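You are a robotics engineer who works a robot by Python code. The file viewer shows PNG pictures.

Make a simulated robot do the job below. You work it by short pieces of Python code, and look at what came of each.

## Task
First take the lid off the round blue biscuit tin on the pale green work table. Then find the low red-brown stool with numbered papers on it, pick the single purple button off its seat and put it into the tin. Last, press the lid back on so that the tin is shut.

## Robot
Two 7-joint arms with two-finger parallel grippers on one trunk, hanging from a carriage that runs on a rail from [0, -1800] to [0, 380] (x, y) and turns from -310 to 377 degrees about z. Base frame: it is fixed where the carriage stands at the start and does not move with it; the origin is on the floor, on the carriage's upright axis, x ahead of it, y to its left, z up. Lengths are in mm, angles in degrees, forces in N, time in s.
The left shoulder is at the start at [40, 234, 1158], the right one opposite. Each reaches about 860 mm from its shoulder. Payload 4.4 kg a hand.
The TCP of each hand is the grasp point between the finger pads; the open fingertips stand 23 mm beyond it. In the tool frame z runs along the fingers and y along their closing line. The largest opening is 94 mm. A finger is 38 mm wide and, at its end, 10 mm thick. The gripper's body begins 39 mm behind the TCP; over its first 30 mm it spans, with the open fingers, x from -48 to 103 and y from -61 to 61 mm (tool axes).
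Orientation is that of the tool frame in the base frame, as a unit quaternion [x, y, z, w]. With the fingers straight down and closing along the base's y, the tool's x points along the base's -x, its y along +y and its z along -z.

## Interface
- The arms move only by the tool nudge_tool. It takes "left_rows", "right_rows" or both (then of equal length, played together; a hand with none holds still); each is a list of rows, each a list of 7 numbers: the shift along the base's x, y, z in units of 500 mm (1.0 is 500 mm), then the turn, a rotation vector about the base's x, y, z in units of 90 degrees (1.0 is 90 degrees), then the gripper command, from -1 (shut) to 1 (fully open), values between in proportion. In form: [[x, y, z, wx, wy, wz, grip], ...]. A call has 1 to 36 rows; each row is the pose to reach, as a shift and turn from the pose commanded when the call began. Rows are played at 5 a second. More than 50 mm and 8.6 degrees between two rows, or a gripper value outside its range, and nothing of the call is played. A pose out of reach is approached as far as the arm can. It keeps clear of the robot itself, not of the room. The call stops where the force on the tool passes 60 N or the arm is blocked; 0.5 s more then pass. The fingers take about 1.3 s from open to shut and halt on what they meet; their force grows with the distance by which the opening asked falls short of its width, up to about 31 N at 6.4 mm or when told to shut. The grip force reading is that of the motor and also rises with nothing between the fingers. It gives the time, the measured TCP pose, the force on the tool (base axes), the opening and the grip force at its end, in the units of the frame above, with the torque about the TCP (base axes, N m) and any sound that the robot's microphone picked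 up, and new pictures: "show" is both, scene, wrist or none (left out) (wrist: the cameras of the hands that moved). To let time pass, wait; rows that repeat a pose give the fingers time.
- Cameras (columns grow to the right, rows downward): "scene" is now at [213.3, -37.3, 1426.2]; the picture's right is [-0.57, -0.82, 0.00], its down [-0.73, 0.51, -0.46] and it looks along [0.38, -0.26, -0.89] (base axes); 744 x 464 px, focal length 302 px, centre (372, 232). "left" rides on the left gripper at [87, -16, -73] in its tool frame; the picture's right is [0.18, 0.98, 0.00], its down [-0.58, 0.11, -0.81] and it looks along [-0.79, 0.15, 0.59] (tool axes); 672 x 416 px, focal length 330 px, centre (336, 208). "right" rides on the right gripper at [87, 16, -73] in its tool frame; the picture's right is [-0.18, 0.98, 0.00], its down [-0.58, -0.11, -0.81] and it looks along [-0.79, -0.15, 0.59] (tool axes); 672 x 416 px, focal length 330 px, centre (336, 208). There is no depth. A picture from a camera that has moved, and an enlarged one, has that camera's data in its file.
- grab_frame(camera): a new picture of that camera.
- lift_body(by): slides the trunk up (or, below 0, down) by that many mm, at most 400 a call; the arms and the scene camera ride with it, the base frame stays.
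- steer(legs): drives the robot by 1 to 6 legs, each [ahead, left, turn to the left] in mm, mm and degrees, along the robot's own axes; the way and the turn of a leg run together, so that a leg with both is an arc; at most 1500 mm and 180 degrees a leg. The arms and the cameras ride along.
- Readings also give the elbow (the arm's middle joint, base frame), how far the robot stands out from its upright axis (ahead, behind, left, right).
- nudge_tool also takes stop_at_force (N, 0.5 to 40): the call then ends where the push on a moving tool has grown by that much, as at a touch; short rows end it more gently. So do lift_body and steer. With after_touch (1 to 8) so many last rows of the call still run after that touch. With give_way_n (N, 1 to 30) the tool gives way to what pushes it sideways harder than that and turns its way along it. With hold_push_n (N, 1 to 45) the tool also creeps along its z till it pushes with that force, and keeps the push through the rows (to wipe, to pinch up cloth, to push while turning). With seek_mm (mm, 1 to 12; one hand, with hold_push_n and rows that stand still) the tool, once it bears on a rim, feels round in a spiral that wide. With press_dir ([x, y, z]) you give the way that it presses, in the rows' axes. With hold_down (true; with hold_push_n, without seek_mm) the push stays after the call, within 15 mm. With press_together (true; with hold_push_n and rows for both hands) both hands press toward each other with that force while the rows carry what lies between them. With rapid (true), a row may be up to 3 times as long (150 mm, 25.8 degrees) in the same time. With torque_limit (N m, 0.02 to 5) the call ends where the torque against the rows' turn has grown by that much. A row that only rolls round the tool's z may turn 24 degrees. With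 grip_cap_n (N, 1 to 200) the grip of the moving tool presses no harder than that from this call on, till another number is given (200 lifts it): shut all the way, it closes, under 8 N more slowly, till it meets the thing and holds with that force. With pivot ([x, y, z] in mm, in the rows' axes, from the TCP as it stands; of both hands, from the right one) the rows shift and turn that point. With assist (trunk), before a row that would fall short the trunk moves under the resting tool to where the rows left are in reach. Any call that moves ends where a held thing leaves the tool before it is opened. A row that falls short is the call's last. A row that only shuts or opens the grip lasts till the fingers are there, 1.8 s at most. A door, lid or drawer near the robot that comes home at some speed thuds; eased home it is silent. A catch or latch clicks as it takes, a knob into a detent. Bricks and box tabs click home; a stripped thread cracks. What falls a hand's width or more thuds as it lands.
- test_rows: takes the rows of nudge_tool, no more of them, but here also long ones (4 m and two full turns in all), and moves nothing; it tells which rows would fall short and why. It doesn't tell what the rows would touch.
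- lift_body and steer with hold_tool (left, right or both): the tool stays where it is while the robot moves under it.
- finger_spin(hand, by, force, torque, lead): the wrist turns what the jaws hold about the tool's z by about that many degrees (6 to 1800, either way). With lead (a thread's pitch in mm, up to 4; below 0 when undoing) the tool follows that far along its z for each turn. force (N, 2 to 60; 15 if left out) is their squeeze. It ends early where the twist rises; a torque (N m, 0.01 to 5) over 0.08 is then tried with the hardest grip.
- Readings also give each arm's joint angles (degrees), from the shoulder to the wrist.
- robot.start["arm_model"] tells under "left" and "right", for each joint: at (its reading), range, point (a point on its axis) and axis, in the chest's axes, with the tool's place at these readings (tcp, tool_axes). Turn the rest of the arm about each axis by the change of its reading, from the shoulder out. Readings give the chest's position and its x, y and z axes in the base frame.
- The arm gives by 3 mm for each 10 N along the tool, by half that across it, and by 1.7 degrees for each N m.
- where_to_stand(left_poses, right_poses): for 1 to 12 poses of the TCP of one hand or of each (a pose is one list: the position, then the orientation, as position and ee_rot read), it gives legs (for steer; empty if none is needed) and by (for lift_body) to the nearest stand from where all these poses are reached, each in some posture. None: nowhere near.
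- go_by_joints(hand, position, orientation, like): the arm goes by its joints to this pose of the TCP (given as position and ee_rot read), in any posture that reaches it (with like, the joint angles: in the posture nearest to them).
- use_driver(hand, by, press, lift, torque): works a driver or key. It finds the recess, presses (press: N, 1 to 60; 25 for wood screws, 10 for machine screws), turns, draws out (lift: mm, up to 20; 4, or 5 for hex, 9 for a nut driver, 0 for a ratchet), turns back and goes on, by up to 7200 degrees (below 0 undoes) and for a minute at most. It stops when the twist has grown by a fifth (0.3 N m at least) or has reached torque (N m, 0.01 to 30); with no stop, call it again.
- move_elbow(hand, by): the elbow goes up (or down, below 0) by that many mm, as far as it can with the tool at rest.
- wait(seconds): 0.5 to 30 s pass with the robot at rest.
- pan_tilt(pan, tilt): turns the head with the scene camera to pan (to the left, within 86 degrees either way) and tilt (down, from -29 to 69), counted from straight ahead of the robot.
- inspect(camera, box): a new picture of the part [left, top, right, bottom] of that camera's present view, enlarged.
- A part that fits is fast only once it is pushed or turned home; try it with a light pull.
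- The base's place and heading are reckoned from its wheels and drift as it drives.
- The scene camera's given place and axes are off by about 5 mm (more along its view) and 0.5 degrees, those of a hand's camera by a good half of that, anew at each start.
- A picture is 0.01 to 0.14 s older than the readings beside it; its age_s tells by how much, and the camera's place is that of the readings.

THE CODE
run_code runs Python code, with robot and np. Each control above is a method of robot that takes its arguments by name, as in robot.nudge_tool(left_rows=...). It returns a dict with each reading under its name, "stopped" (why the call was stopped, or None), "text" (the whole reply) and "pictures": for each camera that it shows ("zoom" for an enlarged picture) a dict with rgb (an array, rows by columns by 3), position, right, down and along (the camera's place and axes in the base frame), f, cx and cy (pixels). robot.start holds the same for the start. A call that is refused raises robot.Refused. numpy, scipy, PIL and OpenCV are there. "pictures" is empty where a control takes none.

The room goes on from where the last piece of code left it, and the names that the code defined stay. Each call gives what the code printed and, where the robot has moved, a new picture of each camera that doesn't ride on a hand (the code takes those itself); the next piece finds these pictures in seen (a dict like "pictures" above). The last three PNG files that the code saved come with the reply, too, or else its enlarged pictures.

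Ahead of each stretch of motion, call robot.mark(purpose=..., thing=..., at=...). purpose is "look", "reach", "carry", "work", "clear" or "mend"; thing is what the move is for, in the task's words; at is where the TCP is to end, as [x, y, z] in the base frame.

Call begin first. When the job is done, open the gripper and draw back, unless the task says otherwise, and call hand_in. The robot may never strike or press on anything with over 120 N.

Request:
begin()

```text
The code runs in /workdir/runs/start0.
time: 0.0
left_position: [490.7, -15.8, 1046.3]
left_ee_rot: [0.0, 1.0, 0.0, 0.0]
left_ft_force: [-0.5, 0.2, -0.7]
left_torque: [0.0, -0.03, -0.01]
left_opening: 93.9
left_grasp_force: 0.2
left_joint angles: [75.3, 9.9, -62.8, 95.6, 76.6, -115.2, 79.2]
left_elbow: [404.5, 268.9, 1078.0]
right_position: [351.1, -373.7, 1053.8]
right_ee_rot: [0.0, 1.0, 0.0, 0.0]
right_ft_force: [-0.2, -1.0, -0.1]
right_torque: [0.02, -0.05, -0.01]
right_opening: 93.8
right_grasp_force: 0.1
right_joint angles: [44.0, 74.7, -26.6, 131.8, -86.0, 110.9, -128.5]
right_elbow: [139.6, -592.4, 1098.9]
trunk travel left (down, up): [-375.0, 395.0]
robot x, y, heading: [-1.4, -0.6, -0.2]
stands out: [539.0, 94.0, 341.0, 672.0]
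chest position: [0.0, -0.7, 1157.9]
chest axes: [[1.0, 0.0, 0.0], [0.0, 1.0, 0.0], [0.0, 0.0, 1.0]]
head pan, tilt: [-35.0, 62.7]
at 0 s; pictures: scene
```

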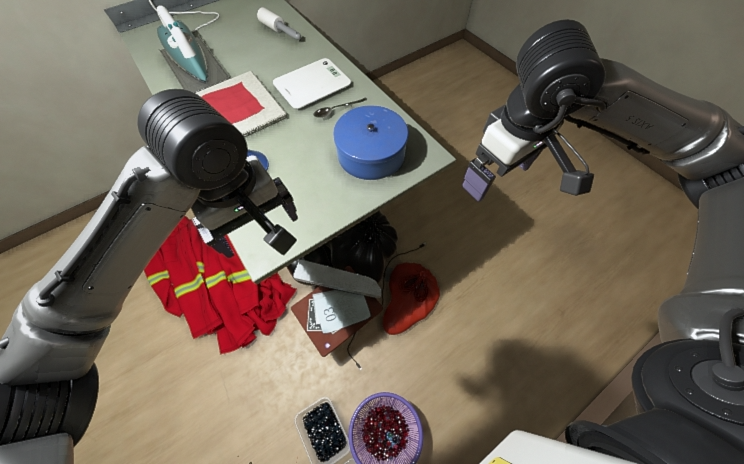

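```python
from PIL import Image
s=robot.start
print(s.keys())
print({k:(v if k!='rgb' else v.shape) for k,v in s['pictures']['scene'].items()})
print(s['arm_model'])
z1=robot.inspect(camera='scene',box=[310,85,440,195])
z2=robot.inspect(camera='scene',box=[270,250,420,380])
print(z1['text'])
print({k:(v if k!='rgb' else v.shape) for k,v in z1['pictures']['zoom'].items()})
```

```text
dict_keys(['stopped', 'text', 'time', 'left_position', 'left_ee_rot', 'left_ft_force', 'left_torque', 'left_opening', 'left_grasp_force', 'left_joint angles', 'left_elbow', 'right_position', 'right_ee_rot', 'right_ft_force', 'right_torque', 'right_opening', 'right_grasp_force', 'right_joint angles', 'right_elbow', 'trunk travel left (down, up)', 'robot x, y, heading', 'stands out', 'chest position', 'chest axes', 'head pan, tilt', 'pictures', 'arm_model'])
{'position': array([ 213.3,  -37.3, 1426.2]), 'right': array([-0.5739, -0.8189,  0.    ]), 'down': array([-0.7279,  0.5102, -0.458 ]), 'along': array([ 0.3751, -0.2629, -0.8889]), 'f': 301.5, 'cx': 372.0, 'cy': 232.0, 'age_s': 0.024, 'rgb': (464, 744, 3)}
{'left': {'at': [75.25, 9.87, -62.85, 95.62, 76.58, -115.17, 79.25], 'range': [[-66.0, 170.0], [-23.0, 147.0], [-147.0, 147.0], [2.0, 144.0], [-164.0, 164.0], [-115.0, 115.0], [-172.0, 172.0]], 'point': [[40.0, 161.4, 0.0], [40.0, 234.3, 0.0], [147.0, 253.6, -28.2], [405.0, 271.1, -81.3], [453.1, 181.1, -43.6], [490.5, -15.7, 50.5], [490.5, -15.7, -4.5]], 'axis': [[0.0, -1.0, 0.0], [0.2546, 0.0, 0.9671], [-0.9528, -0.1714, 0.2508], [-0.1509, -0.4496, -0.8804], [-0.1691, 0.8892, -0.4251], [-0.9824, -0.1868, 0.0001], [0.0001, -0.0001, 1.0]], 'slides': [False, False, False, False, False, False, False], 'tcp': [490.5, -15.7, -111.5], 'tool_axes': [[-1.0, -0.0002, 0.0001], [-0.0002, 1.0, 0.0001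], [-0.0001, 0.0001, -1.0]]}, 'right': {'at': [43.96, 74.74, -26.59, 131.84, -85.98, 110.93, -128.47], 'range': [[-66.0, 170.0], [-23.0, 147.0], [-147.0, 147.0], [2.0, 144.0], [-164.0, 164.0], [-115.0, 115.0], [-172.0, 172.0]], 'point': [[40.0, -161.4, 0.0], [40.0, -234.4, 0.0], [60.5, -342.7, -21.3], [137.9, -592.0, -61.2], [222.4, -535.8, -22.0], [351.0, -373.9, 57.1], [351.0, -373.9, 2.1]], 'axis': [[0.0, -1.0, 0.0], [-0.7198, 0.0, -0.6942], [0.1827, -0.9647, -0.1894], [-0.2767, -0.2353, 0.9317], [0.581, 0.7313, 0.3573], [-0.783, 0.6221, -0.0001], [0.0002, 0.0, -1.0]], 'slides': [False, False, False, False, False, False, False], 'tcp': [351.0, -373.9, -104.9], 'tool_axes': [[-1.0, -0.0001, -0.0002], [-0.0001, 1.0, 0.0], [0.0002, 0.0, -1.0]]}}
4.22 times; it has an f, cx and cy of its own
{'position': array([ 213.3,  -37.3, 1426.2]), 'right': array([-0.5739, -0.8189,  0.    ]), 'down': array([-0.7279,  0.5102, -0.458 ]), 'along': array([ 0.3751, -0.2629, -0.8889]), 'f': 1271.9, 'cx': 359.3, 'cy': 620.1, 'age_s': 0.024, 'rgb': (464, 744, 3)}
at 0 s; pictures: 002_zoom.png, 003_zoom.png
```

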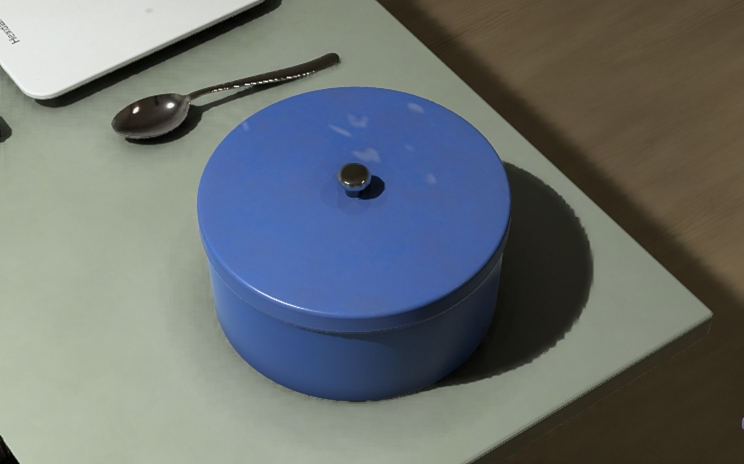

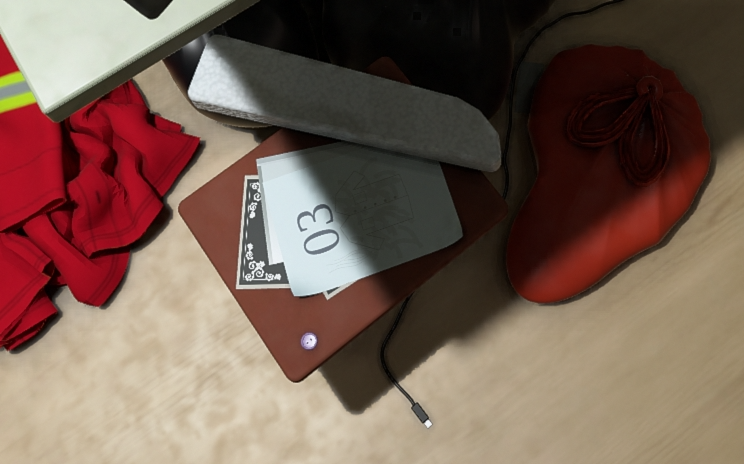

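```python
def save(p,name):
    Image.fromarray(p['rgb']).save(name)
def info(p):
    print({k:(v if k!='rgb' else v.shape) for k,v in p.items()})
L0=robot.grab_frame(camera='left')['pictures']['left']
R0=robot.grab_frame(camera='right')['pictures']['right']
S0=s['pictures']['scene']
info(L0);info(R0)
save(L0,'L0.png');save(R0,'R0.png')
```

```text
{'position': array([ 403.3,  -31.3, 1121.2]), 'right': array([-1.837e-01,  9.830e-01,  5.000e-04]), 'down': array([0.5819, 0.1083, 0.806 ]), 'along': array([ 0.7922,  0.1484, -0.5919]), 'f': 329.9, 'cx': 336.0, 'cy': 208.0, 'age_s': 0.034, 'rgb': (416, 672, 3)}
{'position': array([ 264. , -356.9, 1126.8]), 'right': array([ 1.839e-01,  9.829e-01, -1.000e-04]), 'down': array([ 0.5823, -0.1089,  0.8057]), 'along': array([ 0.7919, -0.1483, -0.5923]), 'f': 329.9, 'cx': 336.0, 'cy': 208.0, 'age_s': 0.037, 'rgb': (416, 672, 3)}
at 0 s; pictures: L0.png, R0.png
```

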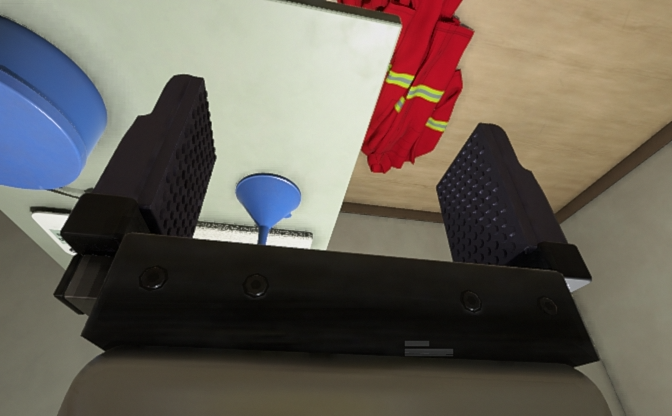

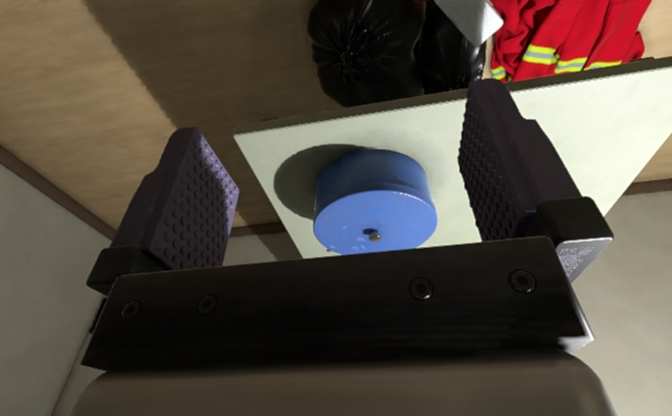

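```python
Z1=z1['pictures']['zoom'];Z2=z2['pictures']['zoom']
def ray(p,u,v):
    d=p['along']+p['right']*(u-p['cx'])/p['f']+p['down']*(v-p['cy'])/p['f']
    return np.array(p['position'],float),d/np.linalg.norm(d)
def tri(*obs):
    A=np.zeros((3,3));b=np.zeros(3);rs=[]
    for p,u,v in obs:
        o,d=ray(p,u,v);M=np.eye(3)-np.outer(d,d);A+=M;b+=M@o;rs.append((o,M))
    x=np.linalg.solve(A,b)
    return x.round(1),[round(float(np.linalg.norm(M@(x-o))),1) for o,M in rs]
def onz(p,u,v,z):
    o,d=ray(p,u,v);return (o+d*(z-o[2])/d[2]).round(1)
def proj(p,X):
    d=np.array(X,float)-p['position'];w=d@p['along']
    return np.array([p['cx']+p['f']*(d@p['right'])/w,p['cy']+p['f']*(d@p['down'])/w])
RZ=robot.inspect(camera='right',box=[300,135,460,260])['pictures']['zoom']
LZ=robot.inspect(camera='left',box=[0,0,200,200])['pictures']['zoom']
print('corner near right',tri((S0,455,159),(R0,235,134)))
print('corner near left',tri((S0,253,280),(L0,401,23)))
print('knob',tri((Z1,353,175),(R0,375,236)))
```

```text
corner near right (array([ 546.1, -555.1,  767. ]), [0.5, 0.5])
corner near left (array([541.7,  59.2, 780.1]), [2.3, 2.3])
knob (array([ 706.3, -378.1,  858.3]), [0.1, 0.1])
at 0 s; pictures: 006_zoom.png, 007_zoom.png
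```

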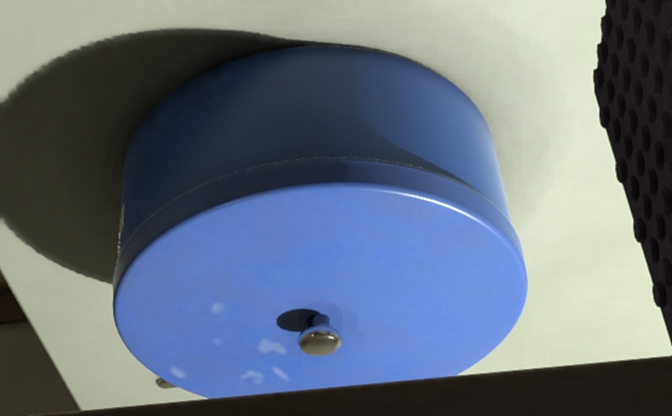

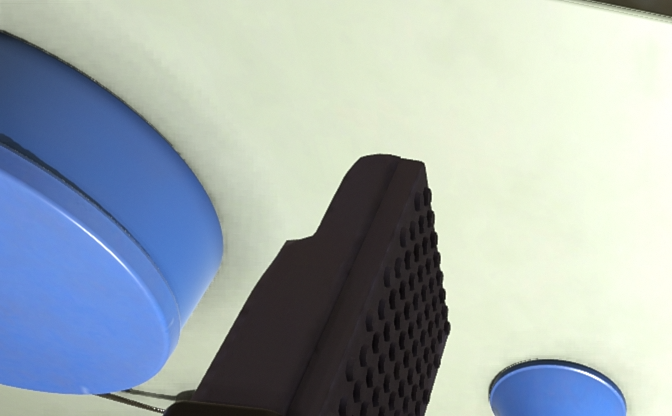

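```python
import cv2
from scipy.optimize import least_squares
def circ(c,r,n=360):
    t=np.linspace(0,2*np.pi,n,endpoint=False)
    return np.c_[c[0]+r*np.cos(t),c[1]+r*np.sin(t),np.full(n,c[2])]
def projN(p,X):
    d=np.array(X,float)-p['position'];w=d@p['along']
    return np.c_[p['cx']+p['f']*(d@p['right'])/w,p['cy']+p['f']*(d@p['down'])/w]
def fitc(obs,x0):
    def res(x):
        o=[]
        for p,pts in obs:
            for u,v in pts:
                q,d=ray(p,u,v);X=q+d*(x[2]-q[2])/d[2]
                o.append(np.hypot(X[0]-x[0],X[1]-x[1])-x[3])
        return o
    r=least_squares(res,x0);return r.x.round(1),np.round(r.fun,1)
top=[(Z1,[(198,200),(353,87),(510,195),(355,320),(290,309),(240,124),(460,116),(460,279),(225,262)]),
     (RZ,[(114,305),(330,183),(526,285),(430,201),(200,213),(480,366),(160,377)]),
     (LZ,[(70,200),(130,260),(166,330),(60,393),(130,380)])]
print(fitc(top,[700,-370,845,90]))
bot=[(Z1,[(355,402),(280,386),(230,345),(440,383),(480,345)]),(RZ,[(340,45),(250,63),(170,100),(420,62),(470,102)]),(LZ,[(40,50),(120,110),(200,195)])]
print(fitc(bot,[700,-370,775,90]))
print(tri((Z1,353.5,174),(RZ,320,342)))
print(tri((Z1,353.5,193),(RZ,320,318)))
def overlay(p,curves,name,sc=1):
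    im=cv2.resize(p['rgb'].copy(),None,fx=sc,fy=sc,interpolation=cv2.INTER_CUBIC)
    for c in curves:
        for u,v in projN(p,c):
            if abs(u)<3000 and abs(v)<3000: cv2.circle(im,(int(round((u+.5)*sc-.5)),int(round((v+.5)*sc-.5))),1,(255,255,0),-1)
    Image.fromarray(im).save(name)
```

```text
(array([ 709.3, -376.5,  841.8,   98.3]), array([-4.6, -2.6,  2.7,  2.8,  0.5, -5.1,  1.4, -1.5, -5.2,  0.3, -3.3,
       -3.2, -7.1, -3.3,  4.4,  3.6, 10. ,  6.2,  2.9,  2.5, -1.4]))
(array([ 701.8, -374.1,  770.5,   96.6]), array([ 2.8,  1.6, -0.6,  4.8,  2.4, -0.7, -4.1, -1.5, -2.4, -6.7,  1.6,
       -0.6,  3.4]))
(array([ 704.5, -377.5,  861.9]), [0.7, 0.7])
(array([ 702.5, -376.2,  849.6]), [1.3, 1.3])
at 0 s; pictures: none, as the robot has not moved
```

```python
from scipy.spatial.transform import Rotation as Rot
ZK=robot.inspect(camera='scene',box=[340,105,410,150])['pictures']['zoom']
ZB=robot.inspect(camera='scene',box=[285,315,385,375])['pictures']['zoom']
RK=robot.inspect(camera='right',box=[335,205,415,255])['pictures']['zoom']
for z in (150,200,250,300,350): print(z,onz(Z2,309,341,z),[onz(Z2,*q,z) for q in [(178,207),(296,383),(508,205),(385,55)]])
DOWN=Rot.from_quat([0,1,0,0])
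def ori(yaw=0,tilt=0):
    # tilt: fingers lean forward (away from hand camera side); yaw about base z
    return Rot.from_euler('z',yaw,degrees=True)*Rot.from_euler('y',-tilt,degrees=True)*DOWN
def P(p,R): return list(map(float,p))+list(map(float,R.as_quat()))
print(ori(0,30).as_matrix().round(2))
r=robot.where_to_stand(right_poses=[P([704,-377,870],ori()),P([704,-377,950],ori())]);print(r['text'])
r=robot.where_to_stand(right_poses=[P([704,-377,870],ori()),P([704,-377,950],ori())],left_poses=[P([680,-350,820],ori(-25,20)),P([680,-350,900],ori(-25,20))]);print(r['text'])
r=robot.where_to_stand(right_poses=[P([704,-377,870],ori()),P([704,-377,950],ori())],left_poses=[P([680,-350,820],ori(-25,20)),P([680,-350,900],ori(-25,20)),P([420,20,270],ori())]);print(r['text'])
```

```text
150 [437.   23.4 150. ] [array([653.6,  72.8, 150. ]), array([407.9,  57.6, 150. ]), array([ 431.9, -247.7,  150. ]), array([ 673.7, -231.4,  150. ])]
200 [428.2  21.  200. ] [array([636.4,  68.5, 200. ]), array([400.3,  53.9, 200. ]), array([ 423.4, -239.4,  200. ]), array([ 655.6, -223.8,  200. ])]
250 [419.5  18.6 250. ] [array([619.1,  64.2, 250. ]), array([392.7,  50.2, 250. ]), array([ 414.8, -231.2,  250. ]), array([ 637.6, -216.2,  250. ])]
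300 [410.7  16.3 300. ] [array([601.9,  59.9, 300. ]), array([385. ,  46.5, 300. ]), array([ 406.2, -222.9,  300. ]), array([ 619.6, -208.6,  300. ])]
350 [401.9  13.9 350. ] [array([584.6,  55.5, 350. ]), array([377.4,  42.8, 350. ]), array([ 397.7, -214.7,  350. ]), array([ 601.5, -201. ,  350. ])]
[[-0.87  0.    0.5 ]
 [ 0.    1.    0.  ]
 [-0.5   0.   -0.87]]
legs: [[0.0, -75.1, 0.0], [0.0, 0.0, 30.0]]
by: -100.0
legs: None
by: None
legs: None
by: None
at 0 s; pictures: scene, 008_zoom.png, 009_zoom.png, 010_zoom.png
```

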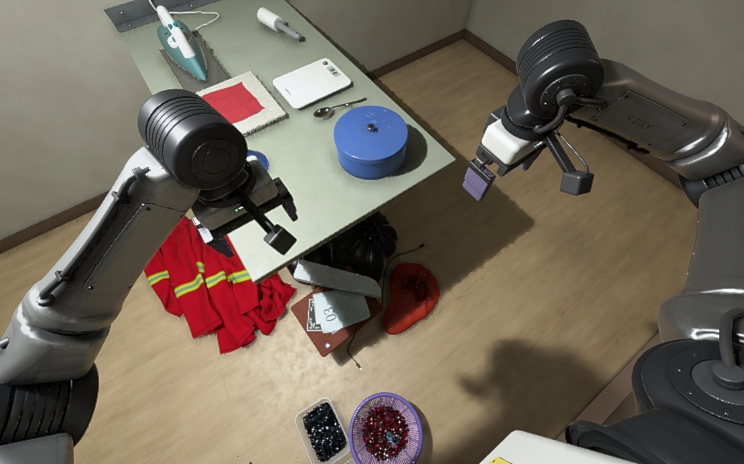

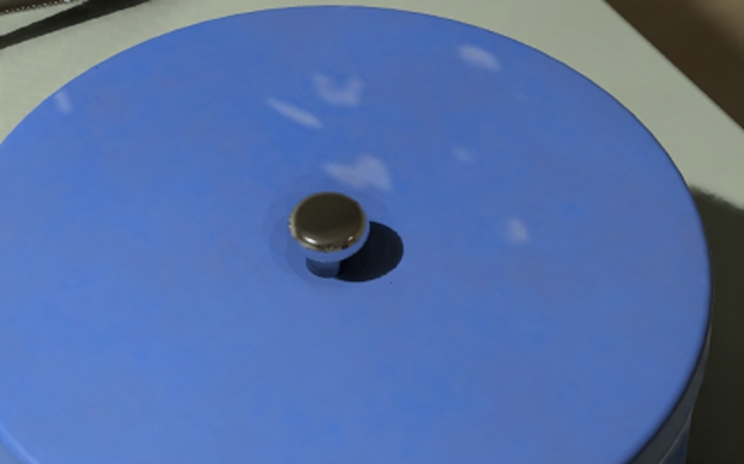

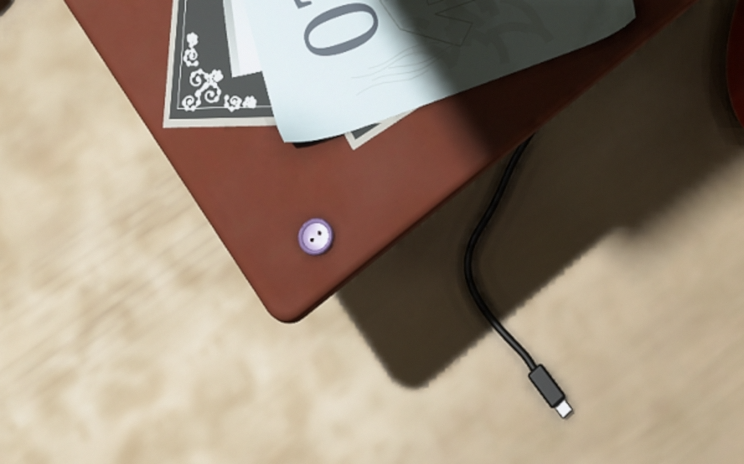

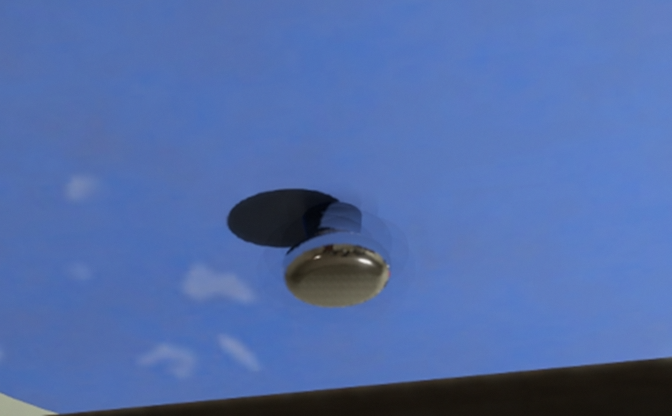

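```python
ZK=ZK;AM=s['arm_model']
print(tri((ZK,329,217),(RK,336,281)), tri((ZK,323,267),(RK,342,214)))
for a,b in [((478,57),(81,187)),((515,231),(80,271)),((463,155),(80,271)),((360,174),(216,284)),((337,91),(168,360)),((295,112),(238,353)),((515,231),(81,187))]:
    print(a,b,tri((ZK,*a),(RK,*b)))
def fk(h,q):
    m=AM[h];R=np.eye(3);t=np.zeros(3);pts=[]
    for i in range(7):
        p=np.array(m['point'][i]);a=np.array(m['axis'][i]);a=a/np.linalg.norm(a)
        pts.append(R@p+t)
        Ri=Rot.from_rotvec(a*np.radians(q[i]-m['at'][i])).as_matrix()
        t=t+R@(p-Ri@p);R=R@Ri
    T=np.array(m['tool_axes']).T
    return R@np.array(m['tcp'])+t,R@T,np.array(pts)
def ik(h,p,Rt,q0=None,w=0.02):
    m=AM[h];lo,hi=np.array(m['range']).T
    q0=np.clip(np.array(m['at'] if q0 is None else q0,float),lo+.5,hi-.5)
    def res(q):
        x,R,_=fk(h,q)
        return np.r_[x-p,Rot.from_matrix(R@Rt.as_matrix().T).as_rotvec()*200,w*(q-q0)]
    r=least_squares(res,q0,bounds=(lo,hi))
    return r.x.round(1),round(float(np.linalg.norm(r.fun[:3])),1),round(float(np.degrees(np.linalg.norm(r.fun[3:6])/200)),1)
def tochest(p,R,y,hd,z):
    Rz=Rot.from_euler('z',-hd,degrees=True)
    return Rz.apply(np.array(p,float)-[0,y,z]),Rz*R
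def chk(h,p,R,y,hd,z,q0=None):
    pc,Rc=tochest(p,R,y,hd,z);q,e,er=ik(h,pc,Rc,q0)
    pts=Rot.from_euler('z',hd,degrees=True).apply(fk(h,q)[2])+[0,y,z]
    return q,e,er,'elbow',pts[3].round(),'sw',round(float(np.linalg.norm(pts[5]-pts[1])))
for y,hd,z in [(-250,0,1058),(-300,0,1058),(-250,0,1158),(-150,0,1158)]:
    print('stand',y,hd,z)
    for t in (0,15,25): print(' R',t,chk('right',[704,-377,870],ori(0,t),y,hd,z))
    for t in (20,30,45): print(' L',t,chk('left',[680,-355,830],ori(-25,t),y,hd,z))
```

```text
(array([ 703.6, -377.6,  863.8]), [1.2, 1.2]) (array([ 702.9, -375.3,  849.6]), [1.4, 1.4])
(478, 57) (81, 187) (array([ 728.3, -437.7,  840.6]), [17.9, 17.9])
(515, 231) (80, 271) (array([ 675.5, -417.1,  867.9]), [7.6, 7.6])
(463, 155) (80, 271) (array([ 713.7, -427. ,  850.1]), [1.2, 1.2])
(360, 174) (216, 284) (array([ 724.1, -401.7,  849.5]), [1.4, 1.4])
(337, 91) (168, 360) (array([ 753.2, -415. ,  848.7]), [1.7, 1.7])
(295, 112) (238, 353) (array([ 752.1, -400.8,  849.4]), [1.3, 1.3])
(515, 231) (81, 187) (array([ 684.4, -421.9,  850. ]), [1.2, 1.2])
stand -250 0 1058
 R 0 (array([  77.6,    8.5,  -60.1,   43.8, -119. ,   99.5, -150.4]), 0.0, 0.0, 'elbow', array([ 409., -513.,  993.]), 'sw', 673)
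 R 15 (array([  72.8,   15.3,  -59.6,   62.3, -126.8,   91.8, -142.1]), 0.0, 0.0, 'elbow', array([ 397., -557.,  964.]), 'sw', 632)
 R 25 (array([  69.7,   18.4,  -59.3,   71.1, -133.9,   86.5, -137.9]), 0.0, 0.0, 'elbow', array([ 387., -577.,  947.]), 'sw', 607)
 L 20 (array([ 77.1,  -8.4, -75.5,  43.7,  60.7, -73.6,  26.2]), 0.0, 0.0, 'elbow', array([ 399., -100.,  984.]), 'sw', 673)
 L 30 (array([ 75.2,  -3. , -77.7,  55.3,  54. , -66.7,  34.5]), 0.0, 0.0, 'elbow', array([402., -66., 969.]), 'sw', 649)
 L 45 (array([ 72.9,   2.4, -81.1,  66.4,  39.9, -56.3,  47.2]), 0.0, 0.0, 'elbow', array([400., -31., 952.]), 'sw', 621)
stand -300 0 1058
 R 0 (array([  79.1,    2. ,  -61.1,   37.7, -119.4,   98. , -149.2]), 0.0, 0.0, 'elbow', array([ 411., -520., 1002.]), 'sw', 683)
 R 15 (array([  74.1,    9.5,  -61.3,   58.2, -127.5,   91.2, -139.6]), 0.0, 0.0, 'elbow', array([ 404., -569.,  970.]), 'sw', 643)
 R 25 (array([  71.2,   12.8,  -61.4,   67.5, -134.9,   86.4, -134.9]), 0.0, 0.0, 'elbow', array([ 396., -591.,  953.]), 'sw', 617)
 L 20 (array([ 75.6,   0.2, -74.6,  54.5,  60.3, -75.8,  27.5]), 0.0, 0.0, 'elbow', array([405., -95., 973.]), 'sw', 651)
 L 30 (array([ 73.8,   4.7, -76.3,  63.9,  53.7, -68.2,  34.3]), 0.0, 0.0, 'elbow', array([403., -65., 960.]), 'sw', 628)
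 L 45 (array([ 71.4,   9.6, -79.1,  73.6,  40. , -57.2,  45.5]), 0.0, 0.0, 'elbow', array([397., -34., 944.]), 'sw', 599)
stand -250 0 1158
 R 0 (array([  71.2,    6. ,  -61.8,   36.7, -121.8,   89.6, -153.9]), 0.0, 0.0, 'elbow', array([ 400., -496., 1051.]), 'sw', 684)
 R 15 (array([  65.6,   13.9,  -61.5,   57.3, -130.7,   82.2, -143.6]), 0.0, 0.0, 'elbow', array([ 383., -548., 1019.]), 'sw', 645)
 R 25 (array([  62.2,   17.1,  -61.1,   66.1, -138.7,   76.8, -138.4]), 0.0, 0.0, 'elbow', array([ 371., -568., 1001.]), 'sw', 621)
 L 20 (array([ 70.3, -13.2, -78.6,  30.7,  59.4, -62.6,  21. ]), 0.0, 0.0, 'elbow', array([ 379., -131., 1043.]), 'sw', 692)
 L 30 (array([ 68.4,  -6.3, -81.9,  45.3,  51.8, -55.9,  32.4]), 0.0, 0.0, 'elbow', array([ 385.,  -88., 1026.]), 'sw', 670)
 L 45 (array([ 66.3,  -0.6, -86.1,  56.6,  35. , -45.6,  49.2]), 0.0, 0.0, 'elbow', array([ 383.,  -51., 1010.]), 'sw', 646)
stand -150 0 1158
 R 0 (array([  69.5,   16.4,  -59.6,   42.2, -120.9,   90.7, -159.8]), 0.0, 0.0, 'elbow', array([ 389., -464., 1044.]), 'sw', 676)
 R 15 (array([  63.5,   23.7,  -57.9,   60.8, -128.3,   81.7, -150.9]), 0.0, 0.0, 'elbow', array([ 364., -511., 1015.]), 'sw', 636)
 R 25 (array([  59.7,   26.9,  -56.7,   69.3, -135.2,   75.1, -146.2]), 0.0, 0.0, 'elbow', array([ 347., -531.,  998.]), 'sw', 612)
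 L 20 (array([ 72.6, -23. , -90. ,  22.5,  68.1, -53.8,  25.3]), 31.3, 5.7, 'elbow', array([ 357.,  -91., 1059.]), 'sw', 699)
 L 30 (array([ 71.2, -23. , -90. ,  23.1,  61.1, -47.1,  29.7]), 17.6, 2.9, 'elbow', array([ 355.,  -91., 1051.]), 'sw', 698)
 L 45 (array([ 68.2, -22.5, -89.6,  25. ,  44. , -37. ,  42. ]), 0.1, 0.0, 'elbow', array([ 350.,  -88., 1034.]), 'sw', 697)
at 0 s; pictures: none, as the robot has not moved
```

```python
robot.mark(purpose='reach',thing='lid of the blue biscuit tin',at=[703,-377,876])
r=robot.steer(legs=[[0,-280,0]])
print(r['text'])
S1=r['pictures']['scene'];info(S1)
L1=robot.grab_frame(camera='left')['pictures']['left'];save(L1,'L1.png')
R1=robot.grab_frame(camera='right')['pictures']['right'];save(R1,'R1.png')
```

```text
time: 2.3
left_position: [490.3, -292.6, 1046.8]
left_ee_rot: [-0.001, 1.0, 0.0, 0.0]
left_ft_force: [-0.7, -0.2, 0.2]
left_torque: [0.06, 0.01, -0.04]
left_opening: 93.9
left_grasp_force: 0.0
left_joint angles: [75.3, 9.9, -62.8, 95.6, 76.6, -115.2, 79.2]
left_elbow: [403.8, -8.8, 1076.8]
right_position: [351.8, -651.8, 1054.1]
right_ee_rot: [0.0, 1.0, 0.0, 0.0]
right_ft_force: [-0.4, 0.7, 0.1]
right_torque: [0.04, -0.03, -0.01]
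right_opening: 93.8
right_grasp_force: 0.1
right_joint angles: [44.0, 74.7, -26.6, 131.8, -86.0, 110.9, -128.5]
right_elbow: [139.1, -866.5, 1097.4]
trunk travel left (down, up): [-375.0, 395.0]
robot x, y, heading: [-2.8, -276.2, -0.1]
stands out: [539.0, 94.0, 341.0, 672.0]
chest position: [0.6, -279.1, 1157.8]
chest axes: [[1.0, 0.0015, 0.0], [-0.0015, 1.0, -0.0003], [0.0, 0.0003, 1.0]]
head pan, tilt: [-35.0, 62.7]
{'position': array([ 213.5, -315.6, 1426.2]), 'right': array([-5.727e-01, -8.198e-01,  2.000e-04]), 'down': array([-0.7287,  0.509 , -0.4582]), 'along': array([ 0.3755, -0.2626, -0.8888]), 'f': 301.5, 'cx': 372.0, 'cy': 232.0, 'age_s': 0.03, 'rgb': (464, 744, 3)}
at 2 s; pictures: scene, L1.png, R1.png
```

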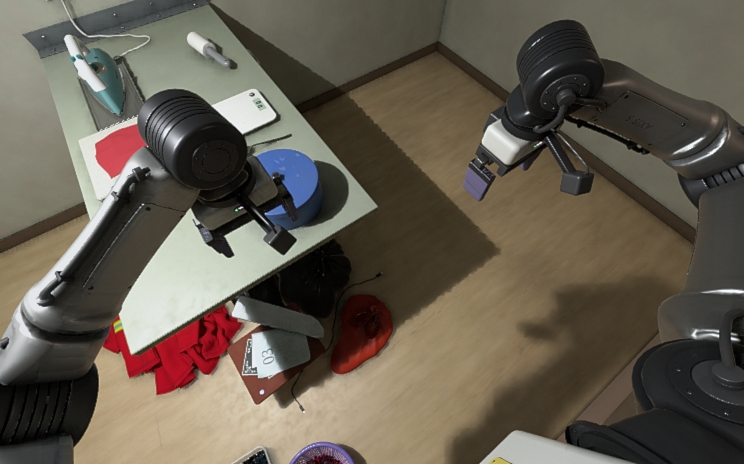

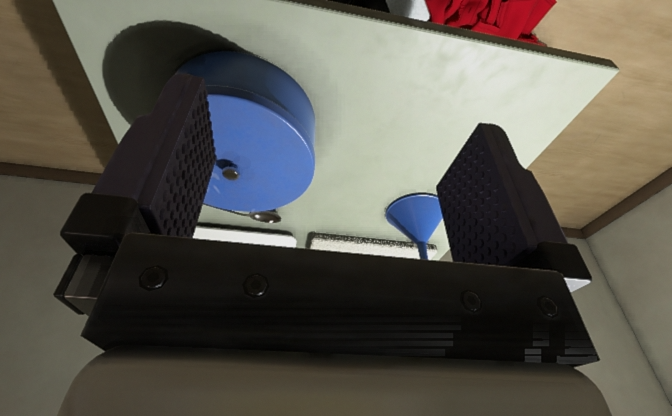

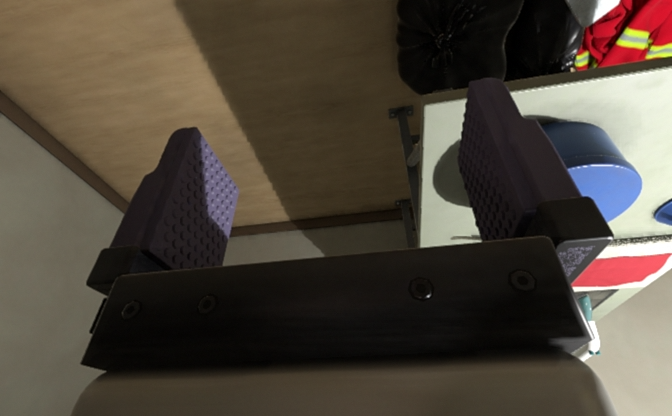

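```python
ZB1=robot.inspect(camera='scene',box=[215,285,345,415])['pictures']['zoom']
ZB2=robot.inspect(camera='scene',box=[220,355,320,415])['pictures']['zoom']
LK=robot.inspect(camera='left',box=[180,140,290,210])['pictures']['zoom']
print(proj(LK,[703.5,-377.5,864]),proj(LK,[703.5,-377.5,850]))
```

```text
[303.81987665 197.3244922 ] [317.20062236 144.67168729]
at 2 s; pictures: 019_zoom.png, 020_zoom.png, 021_zoom.png
```

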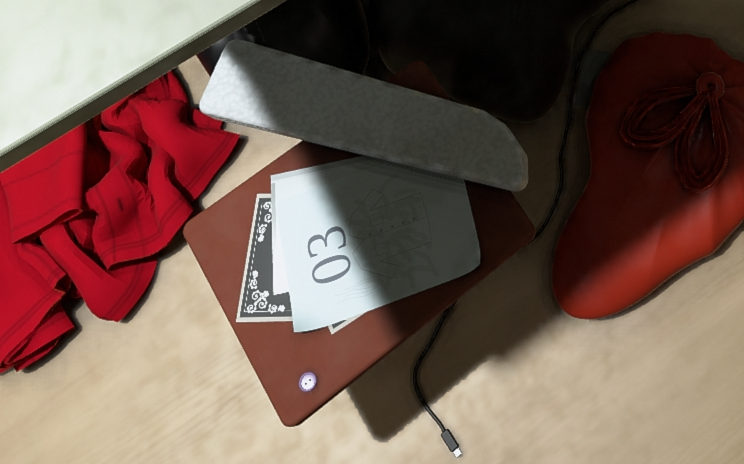

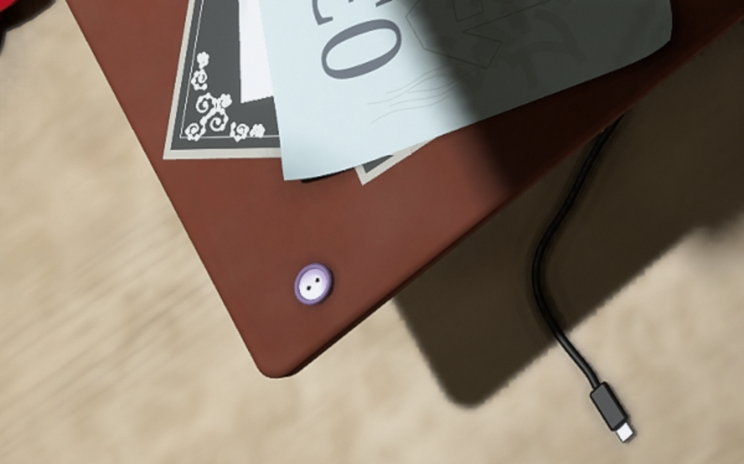

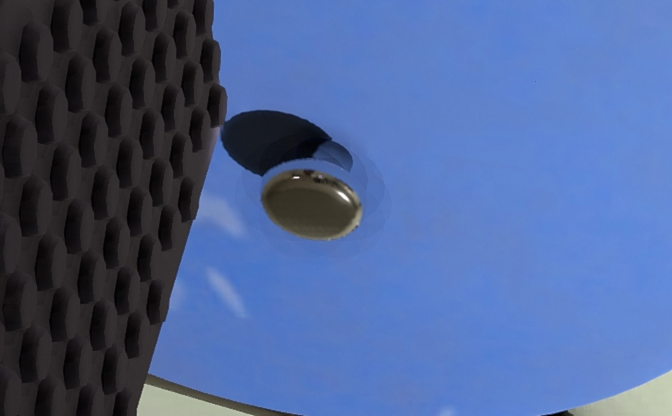

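```python
print('button',tri((ZB,315.5,236.5),(ZB2,313,284)))
print('paper corner',tri((ZB,163,127),(ZB2,163,158)),tri((ZB,354,149),(ZB2,363,184)),tri((ZB,284,142),(ZB2,284,180)))
print('plug',tri((ZB,564,409),(ZB2,624,432)))
print('grey',tri((Z2,189,99),(ZB1,199,108)),tri((Z2,211,34),(ZB1,231,40)),tri((Z2,497,170),(ZB1,522,190)),tri((Z2,458,97),(ZB1,491,116)))
print('knob',tri((LK,310,210),(RK,336,281),(ZK,329,217)),tri((LK,310,210),(RK,336,281)))
print('stem',tri((LK,330,155),(RK,342,214),(ZK,323,267)),tri((LK,330,155),(RK,342,214)))
print('spot',tri((LK,225,291),(RK,238,353),(ZK,295,112)))
print('table corner',tri((S1,378,208),(S0,455,159)),tri((S1,132,351),(S0,253,280)),tri((L1,619,69),(L0,401,23)))
```

```text
button (array([431.4,  22. , 178.9]), [0.1, 0.1])
paper corner (array([526.6,  60.4, 175.3]), [0.0, 0.0]) (array([457.6, -17.6, 178. ]), [0.0, 0.0]) (array([479.2,  10.6, 191. ]), [0.1, 0.1])
plug (array([299.3, -38.7,   3.8]), [0.1, 0.1])
grey (array([742.9,  -2.8, 203.4]), [1.6, 1.6]) (array([796. , -64.1, 207.1]), [1.3, 1.3]) (array([ 464.4, -253.8,  193.5]), [0.1, 0.1]) (array([ 555.7, -265.7,  200.9]), [5.0, 5.0])
knob (array([ 703.9, -377. ,  864.6]), [1.8, 1.3, 1.7]) (array([ 714.5, -378.5,  858.1]), [0.4, 0.4])
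stem (array([ 703.5, -375.2,  850.1]), [1.6, 1.1, 2.1]) (array([ 711. , -376.4,  845.7]), [0.2, 0.2])
spot (array([ 752.3, -400.4,  850. ]), [1.2, 1.3, 1.6])
table corner (array([ 553.4, -570.7,  746.8]), [3.1, 3.1]) (array([561.8,  64. , 738.5]), [1.1, 1.1]) (array([557.7,  69.2, 748.8]), [1.0, 1.0])
at 2 s; pictures: none, as the robot has not moved
```

```python
from scipy.interpolate import CubicSpline, PchipInterpolator
from scipy.spatial.transform import Slerp
st={'r':r}
grip={'left':1.0,'right':1.0}
def g_of(mm): return float(np.clip(mm/94*2-1,-1,1))
def pose(h):
    r=st['r'];return np.array(r[h+'_position'],float),Rot.from_quat(r[h+'_ee_rot'])
def path(h,wps,R1=None,g1=None,n=None,step=38,gspan=(0,1),rspan=(0,1)):
    """smooth path from present pose through waypoints; returns rows"""
    p0,R0=pose(h);pts=np.array([p0]+[np.array(w,float) for w in wps])
    d=np.r_[0,np.cumsum(np.maximum(np.linalg.norm(np.diff(pts,axis=0),axis=1),1e-3))]
    sp=PchipInterpolator(d,pts)
    tt=np.linspace(0,d[-1],400);X=sp(tt);sl=np.r_[0,np.cumsum(np.linalg.norm(np.diff(X,axis=0),axis=1))]
    rv=np.zeros(3) if R1 is None else (R1*R0.inv()).as_rotvec(degrees=True)
    if n is None: n=int(max(3,np.ceil(1.25*sl[-1]/step),np.ceil(1.3*np.linalg.norm(rv)/7/(rspan[1]-rspan[0]))))
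    u=np.arange(1,n+1)/n;a=0.2
    f=np.where(u<a,u*u/(2*a*(1-a)),np.where(u>1-a,1-(1-u)**2/(2*a*(1-a)),(u-a/2)/(1-a)))
    g0=grip[h];g1=g0 if g1 is None else g1
    rows=[]
    for fi in f:
        x=sp(np.interp(fi*sl[-1],sl,tt)) if sl[-1]>1e-6 else p0
        fr=np.clip((fi-rspan[0])/(rspan[1]-rspan[0]),0,1);fg=np.clip((fi-gspan[0])/(gspan[1]-gspan[0]),0,1)
        rows.append([*map(float,(x-p0)/500),*map(float,rv*fr/90),float(g0+(g1-g0)*fg)])
    return rows
def brief(r,hs=('left','right')):
    print('t',r['time'],'stopped',r['stopped'],'chest',r['chest position'])
    for h in hs: print(' ',h,r[h+'_position'],r[h+'_ee_rot'],'F',r[h+'_ft_force'],'T',r[h+'_torque'],'open',r[h+'_opening'],'gf',r[h+'_grasp_force'],'q',r[h+'_joint angles'],'elb',r[h+'_elbow'])
    ex=[l for l in r['text'].split('\n') if not any(l.startswith(k) for k in ('left_','right_','time','trunk travel','robot x','stands out','chest','head pan'))]
    if ex: print('  >>',ex)
def go(left=None,right=None,**kw):
    a={}
    if left is not None: a['left_rows']=left;grip['left']=left[-1][6]
    if right is not None: a['right_rows']=right;grip['right']=right[-1][6]
    r=robot.nudge_tool(**a,**kw);st['r']=r;brief(r);return r
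r=robot.lift_body(by=-100);st['r']=r;brief(r)
rr=path('right',[[560,-490,950],[704,-377,925]],R1=ori(),g1=g_of(50),n=16)
ll=path('left',[[440,-140,915],[420,-30,850]],R1=ori(),n=16)
print(robot.test_rows(left_rows=ll,right_rows=rr)['text'])
```

```text
t 4.1 stopped None chest [1.2, -279.0, 1056.7]
  left [490.6, -294.5, 947.4] [-0.001, 1.0, 0.0, 0.0] F [-0.2, 0.3, 0.7] T [0.0, -0.01, -0.01] open 93.9 gf 0.0 q [75.6, 9.8, -62.7, 95.5, 76.9, -115.3, 79.3] elb [406.8, -8.1, 976.1]
  right [352.8, -652.5, 953.4] [0.0, 1.0, 0.0, 0.0] F [0.0, -0.2, -0.5] T [0.01, 0.01, 0.0] open 93.8 gf 0.0 q [44.6, 74.8, -27.0, 131.8, -85.7, 111.0, -128.4] elb [139.2, -870.9, 996.9]
every row is in reach
at 4 s; pictures: scene
```

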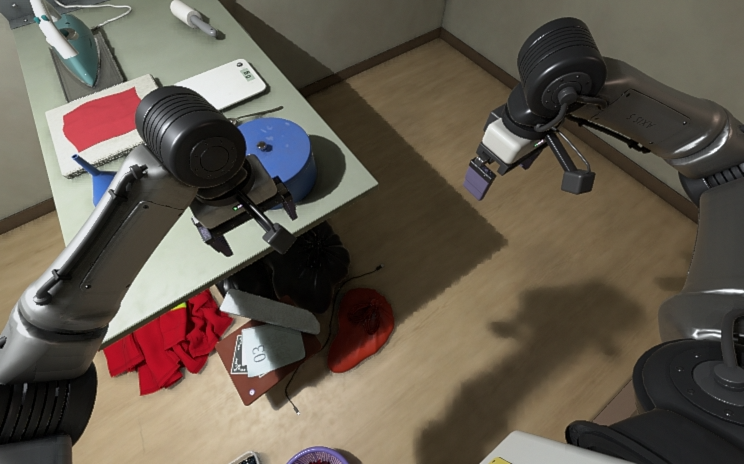

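```python
S2=seen['scene']
ZK2=robot.inspect(camera='scene',box=[215,105,335,215])['pictures']['zoom']
L2=robot.grab_frame(camera='left')['pictures']['left']
robot.mark(purpose='reach',thing='lid of the blue biscuit tin (its knob)',at=[704,-377,876])
r=go(left=ll,right=rr,show='wrist')
R3=r['pictures']['right'];L3=r['pictures']['left']
save(L2,'L2.png');save(R3,'R3.png');save(L3,'L3.png')
print(proj(R3,[704,-377,864]))
```

```text
t 8.2 stopped None chest [-0.5, -278.5, 1059.6]
  left [417.9, -30.0, 849.7] [-0.001, 1.0, 0.0, 0.0] F [-0.2, -0.7, 0.1] T [0.03, 0.0, -0.01] open 93.9 gf 0.0 q [72.9, 57.3, -78.1, 124.5, 81.0, -93.0, 66.0] elb [258.5, 252.8, 999.2]
  right [701.4, -377.9, 923.4] [0.0, 1.0, -0.001, -0.001] F [0.3, -0.5, -0.3] T [-0.01, 0.0, -0.01] open 50.2 gf 0.0 q [89.1, 7.9, -80.8, 42.2, -97.4, 95.5, -146.1] elb [415.5, -532.5, 1057.9]
  >> ["left joints allow a turn about the tool's z of: [240.0, -100.0]", "right joints allow a turn about the tool's z of: [320.0, -20.0]"]
[334.50511477  90.94081888]
at 8 s; pictures: scene, L2.png, R3.png, L3.png
```

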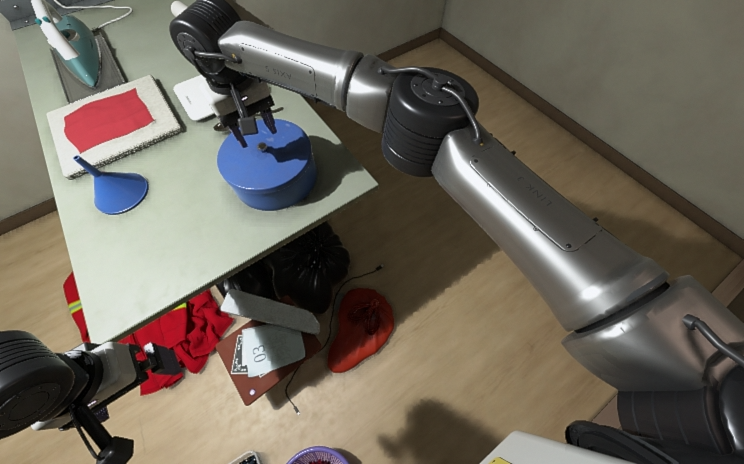

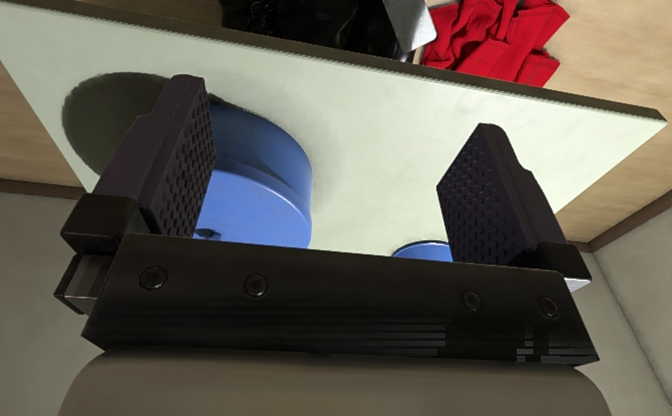

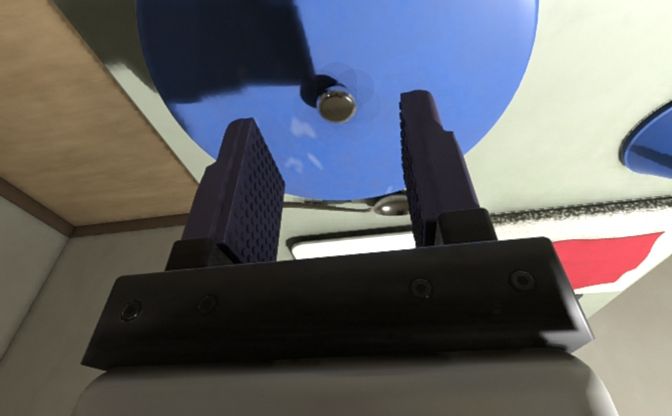

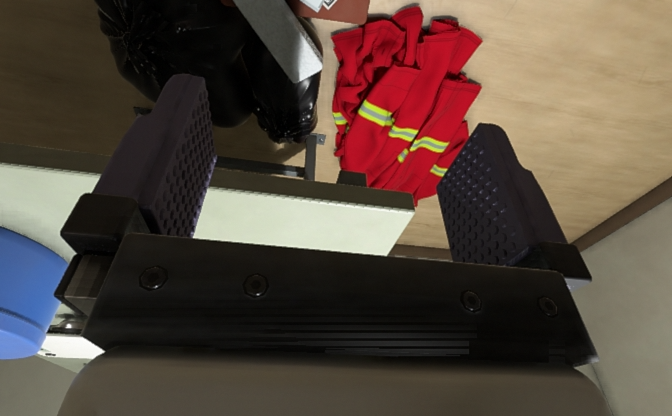

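```python
RK3=robot.inspect(camera='right',box=[270,70,400,180])['pictures']['zoom']
ZK3=robot.inspect(camera='scene',box=[205,95,335,215])['pictures']['zoom']
save(ZK2,'ZK2.png');save(RK3,'RK3.png');save(ZK3,'ZK3.png')
print(tri((R3,337,107),(RK,336,281)),tri((R3,337,107),(LK,310,210)),tri((R3,337,107),(ZK,329,217)))
```

```text
(array([ 719. , -378.8,  855.6]), [0.2, 0.2]) (array([ 721.7, -379.4,  851.7]), [0.4, 0.4]) (array([ 710.1, -378.5,  861.1]), [4.1, 4.1])
at 8 s; pictures: ZK2.png, RK3.png, ZK3.png
```

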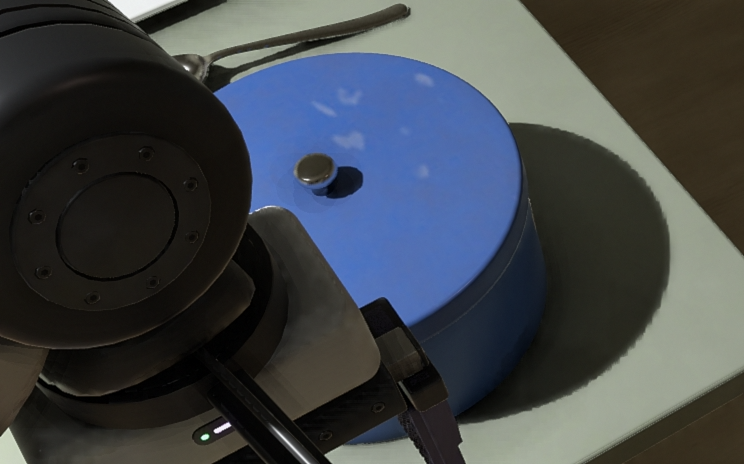

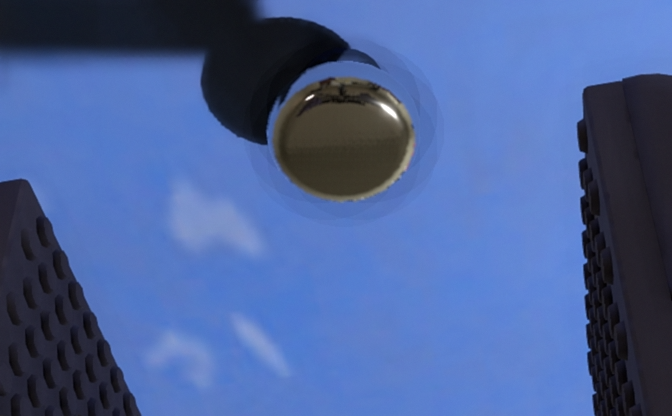

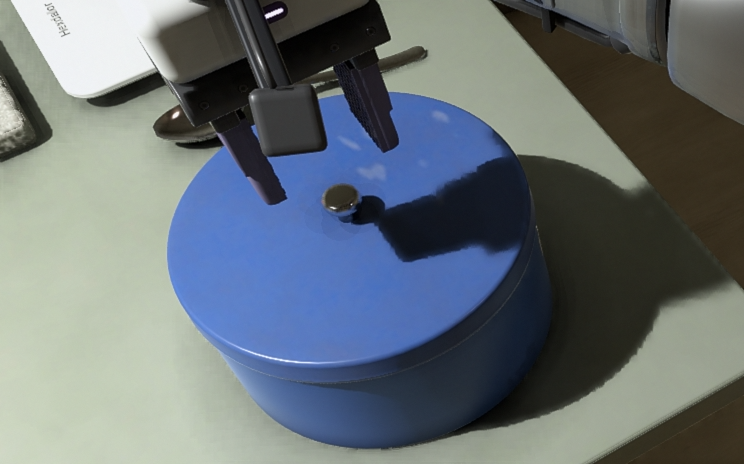

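```python
def adj(p,e,od=None):
    # e: 3 shift (camera axes, mm) + 3 rot (deg)
    B=np.array([p['right'],p['down'],p['along']],float).T
    q=dict(p);B2=B@Rot.from_rotvec(e[3:6],degrees=True).as_matrix();pos=np.array(p['position'],float)+B@e[:3]
    if od is not None:
        Rz=Rot.from_euler('z',od[2],degrees=True).as_matrix();pos=Rz@pos+[od[0],od[1],0];B2=Rz@B2
    q['position']=pos;q['right'],q['down'],q['along']=B2.T;return q
cams={'S0':(S0,0,1),'Z1':(Z1,0,1),'Z2':(Z2,0,1),'ZK':(ZK,0,1),'ZB':(ZB,0,1),'R0':(R0,2,1),'RZ':(RZ,2,1),'RK':(RK,2,1),'L0':(L0,1,1),
 'S1':(S1,0,0),'ZB1':(ZB1,0,0),'ZB2':(ZB2,0,0),'L1':(L1,1,0),'LK':(LK,1,0),'R1':(R1,2,0),'S2':(S2,0,0),'ZK2':(ZK2,0,0),'L2':(L2,1,0),'ZK3':(ZK3,0,0),'RK3':(RK3,2,0),'L3':(L3,1,0),'R3':(R3,2,0)}
OBS={'knob':[('ZK',329,217),('RK',336,281),('LK',310,210),('ZK2',315,167),('ZK3',341,196),('RK3',344,142)],
'A':[('ZK',360,174),('RK',216,284),('RK3',213,220),('ZK2',350,141),('ZK3',372,172)],
'B':[('ZK',337,91),('RK',168,360),('RK3',183,357),('ZK2',348,96)],
'C':[('ZK',295,112),('RK',238,353),('LK',225,291),('RK3',260,344),('ZK2',323,108),('ZK3',348,142)],
'cR':[('Z1',712,315),('R0',234,134),('S1',378,208),('S2',379,184),('R1',423,104)],
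'cL':[('S0',253,280),('L0',401,23),('S1',132,351),('L1',619,69),('L2',667,118),('L3',414,210)],
'button':[('ZB',315.5,236.5),('ZB2',313,284),('S2',252,392)],
'plug':[('ZB',564,409),('ZB2',624,432)],
'tipL':[('ZK3',277,201)],'tipR':[('ZK3',388,149)]}
pR=np.array(st['r']['right_position'])
PRI={'plug':([300,-38,3],[100,100,2]),'tipL':(pR+[0,30,-23],[2,1.5,1.5]),'tipR':(pR+[0,-30,-23],[2,1.5,1.5])}
def BA(OBS,PRI):
    names=list(OBS)
    X0=[np.array(PRI[n][0],float) if n in PRI else tri(*[(cams[c][0],u,v) for c,u,v in OBS[n]])[0] for n in names]
    x0=np.r_[np.zeros(21),np.ravel(X0)]
    sig=np.r_[4,4,7,.4,.4,.4,2,2,3,.25,.25,.25,2,2,3,.25,.25,.25,2,3,.2]
    def res(x):
        o=list(x[:21]/sig);A={c:adj(p,x[6*k:6*k+6],x[18:21] if pre else None) for c,(p,k,pre) in cams.items()}
        for i,n in enumerate(names):
            X=x[21+3*i:24+3*i]
            for c,u,v in OBS[n]:
                p=A[c];dist=np.linalg.norm(X-p['position'])
                sg=np.hypot(1.2 if p['f']<400 else 2.0,0.7*p['f']/dist)
                o+=list((proj(p,X)-[u,v])/sg)
            if n in PRI:o+=list((X-PRI[n][0])/PRI[n][1])
        return np.array(o)
    r=least_squares(res,x0);cov=np.linalg.inv(r.jac.T@r.jac);sd=np.sqrt(np.diag(cov))
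    print('cost',round(r.cost,1),'n',len(r.fun)-len(x0));print(r.x[:18].reshape(3,6).round(2),r.x[18:21].round(2))
    for i,n in enumerate(names):print(n,r.x[21+3*i:24+3*i].round(1),sd[21+3*i:24+3*i].round(1))
    return r.x[:18].reshape(3,6),r.x[18:21],{n:r.x[21+3*i:24+3*i] for i,n in enumerate(names)}
E,OD,PT=BA(OBS,PRI)
```

```text
cost 23.2 n 57
[[-3.39 -4.34 -7.38  0.26 -0.36 -0.01]
 [-0.62  3.52  2.37 -0.44 -0.14  0.  ]
 [-0.42  3.99 -0.25 -0.21  0.07 -0.06]] [-0.27  1.36 -0.09]
knob [ 720.7 -379.2  861.2] [2.6 1.2 2.6]
A [ 742.4 -404.1  846.2] [2.8 1.3 2.8]
B [ 772.4 -417.7  845.4] [3.2 1.5 2.9]
C [ 770.9 -403.1  846.3] [3.1 1.3 2.9]
cR [ 563.8 -569.6  750.4] [2.7 2.  3.3]
cL [565.7  68.9 749.2] [2.6 1.7 2.7]
button [441.9  28.3 187. ] [4.2 2.7 8. ]
plug [311.3 -31.6   3.3] [4.6 2.9 2. ]
tipL [ 698.3 -347.4  898.4] [1.7 1.1 1.3]
tipR [ 698.3 -408.1  898.5] [1.7 1.1 1.3]
at 8 s; pictures: none, as the robot has not moved
```

```python
rr=path('right',[[719.5,-379,892]],g1=g_of(42),n=4)
r=go(right=rr,show='wrist')
R4=r['pictures']['right'];save(R4,'R4.png')
RK4=robot.inspect(camera='right',box=[250,80,420,190])['pictures']['zoom'];save(RK4,'RK4.png')
ZK4=robot.inspect(camera='scene',box=[220,110,310,170])['pictures']['zoom'];save(ZK4,'ZK4.png')
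print(proj(adj(RK4,E[2]),PT['knob']),proj(RK4,[719,-379,855.6]))
```

```text
t 9.3 stopped None chest [-0.5, -278.5, 1059.6]
  left [418.0, -30.1, 849.7] [-0.001, 1.0, 0.0, 0.0] F [0.1, 0.1, 0.9] T [-0.01, 0.0, -0.01] open 93.9 gf 0.0 q [72.9, 57.3, -78.2, 124.5, 81.0, -93.0, 66.0] elb [258.5, 252.8, 999.2]
  right [720.6, -377.7, 892.3] [-0.002, 1.0, 0.001, -0.001] F [0.2, 0.3, -0.7] T [-0.04, 0.01, 0.0] open 42.1 gf 0.1 q [87.6, 1.8, -81.7, 28.1, -98.3, 91.9, -154.0] elb [418.8, -493.0, 1048.7]
  >> ["right joints allow a turn about the tool's z of: [320.0, -20.0]"]
[321.09419665 150.05398937] [317.20959662 145.41403175]
at 9 s; pictures: scene, R4.png, RK4.png, ZK4.png
```

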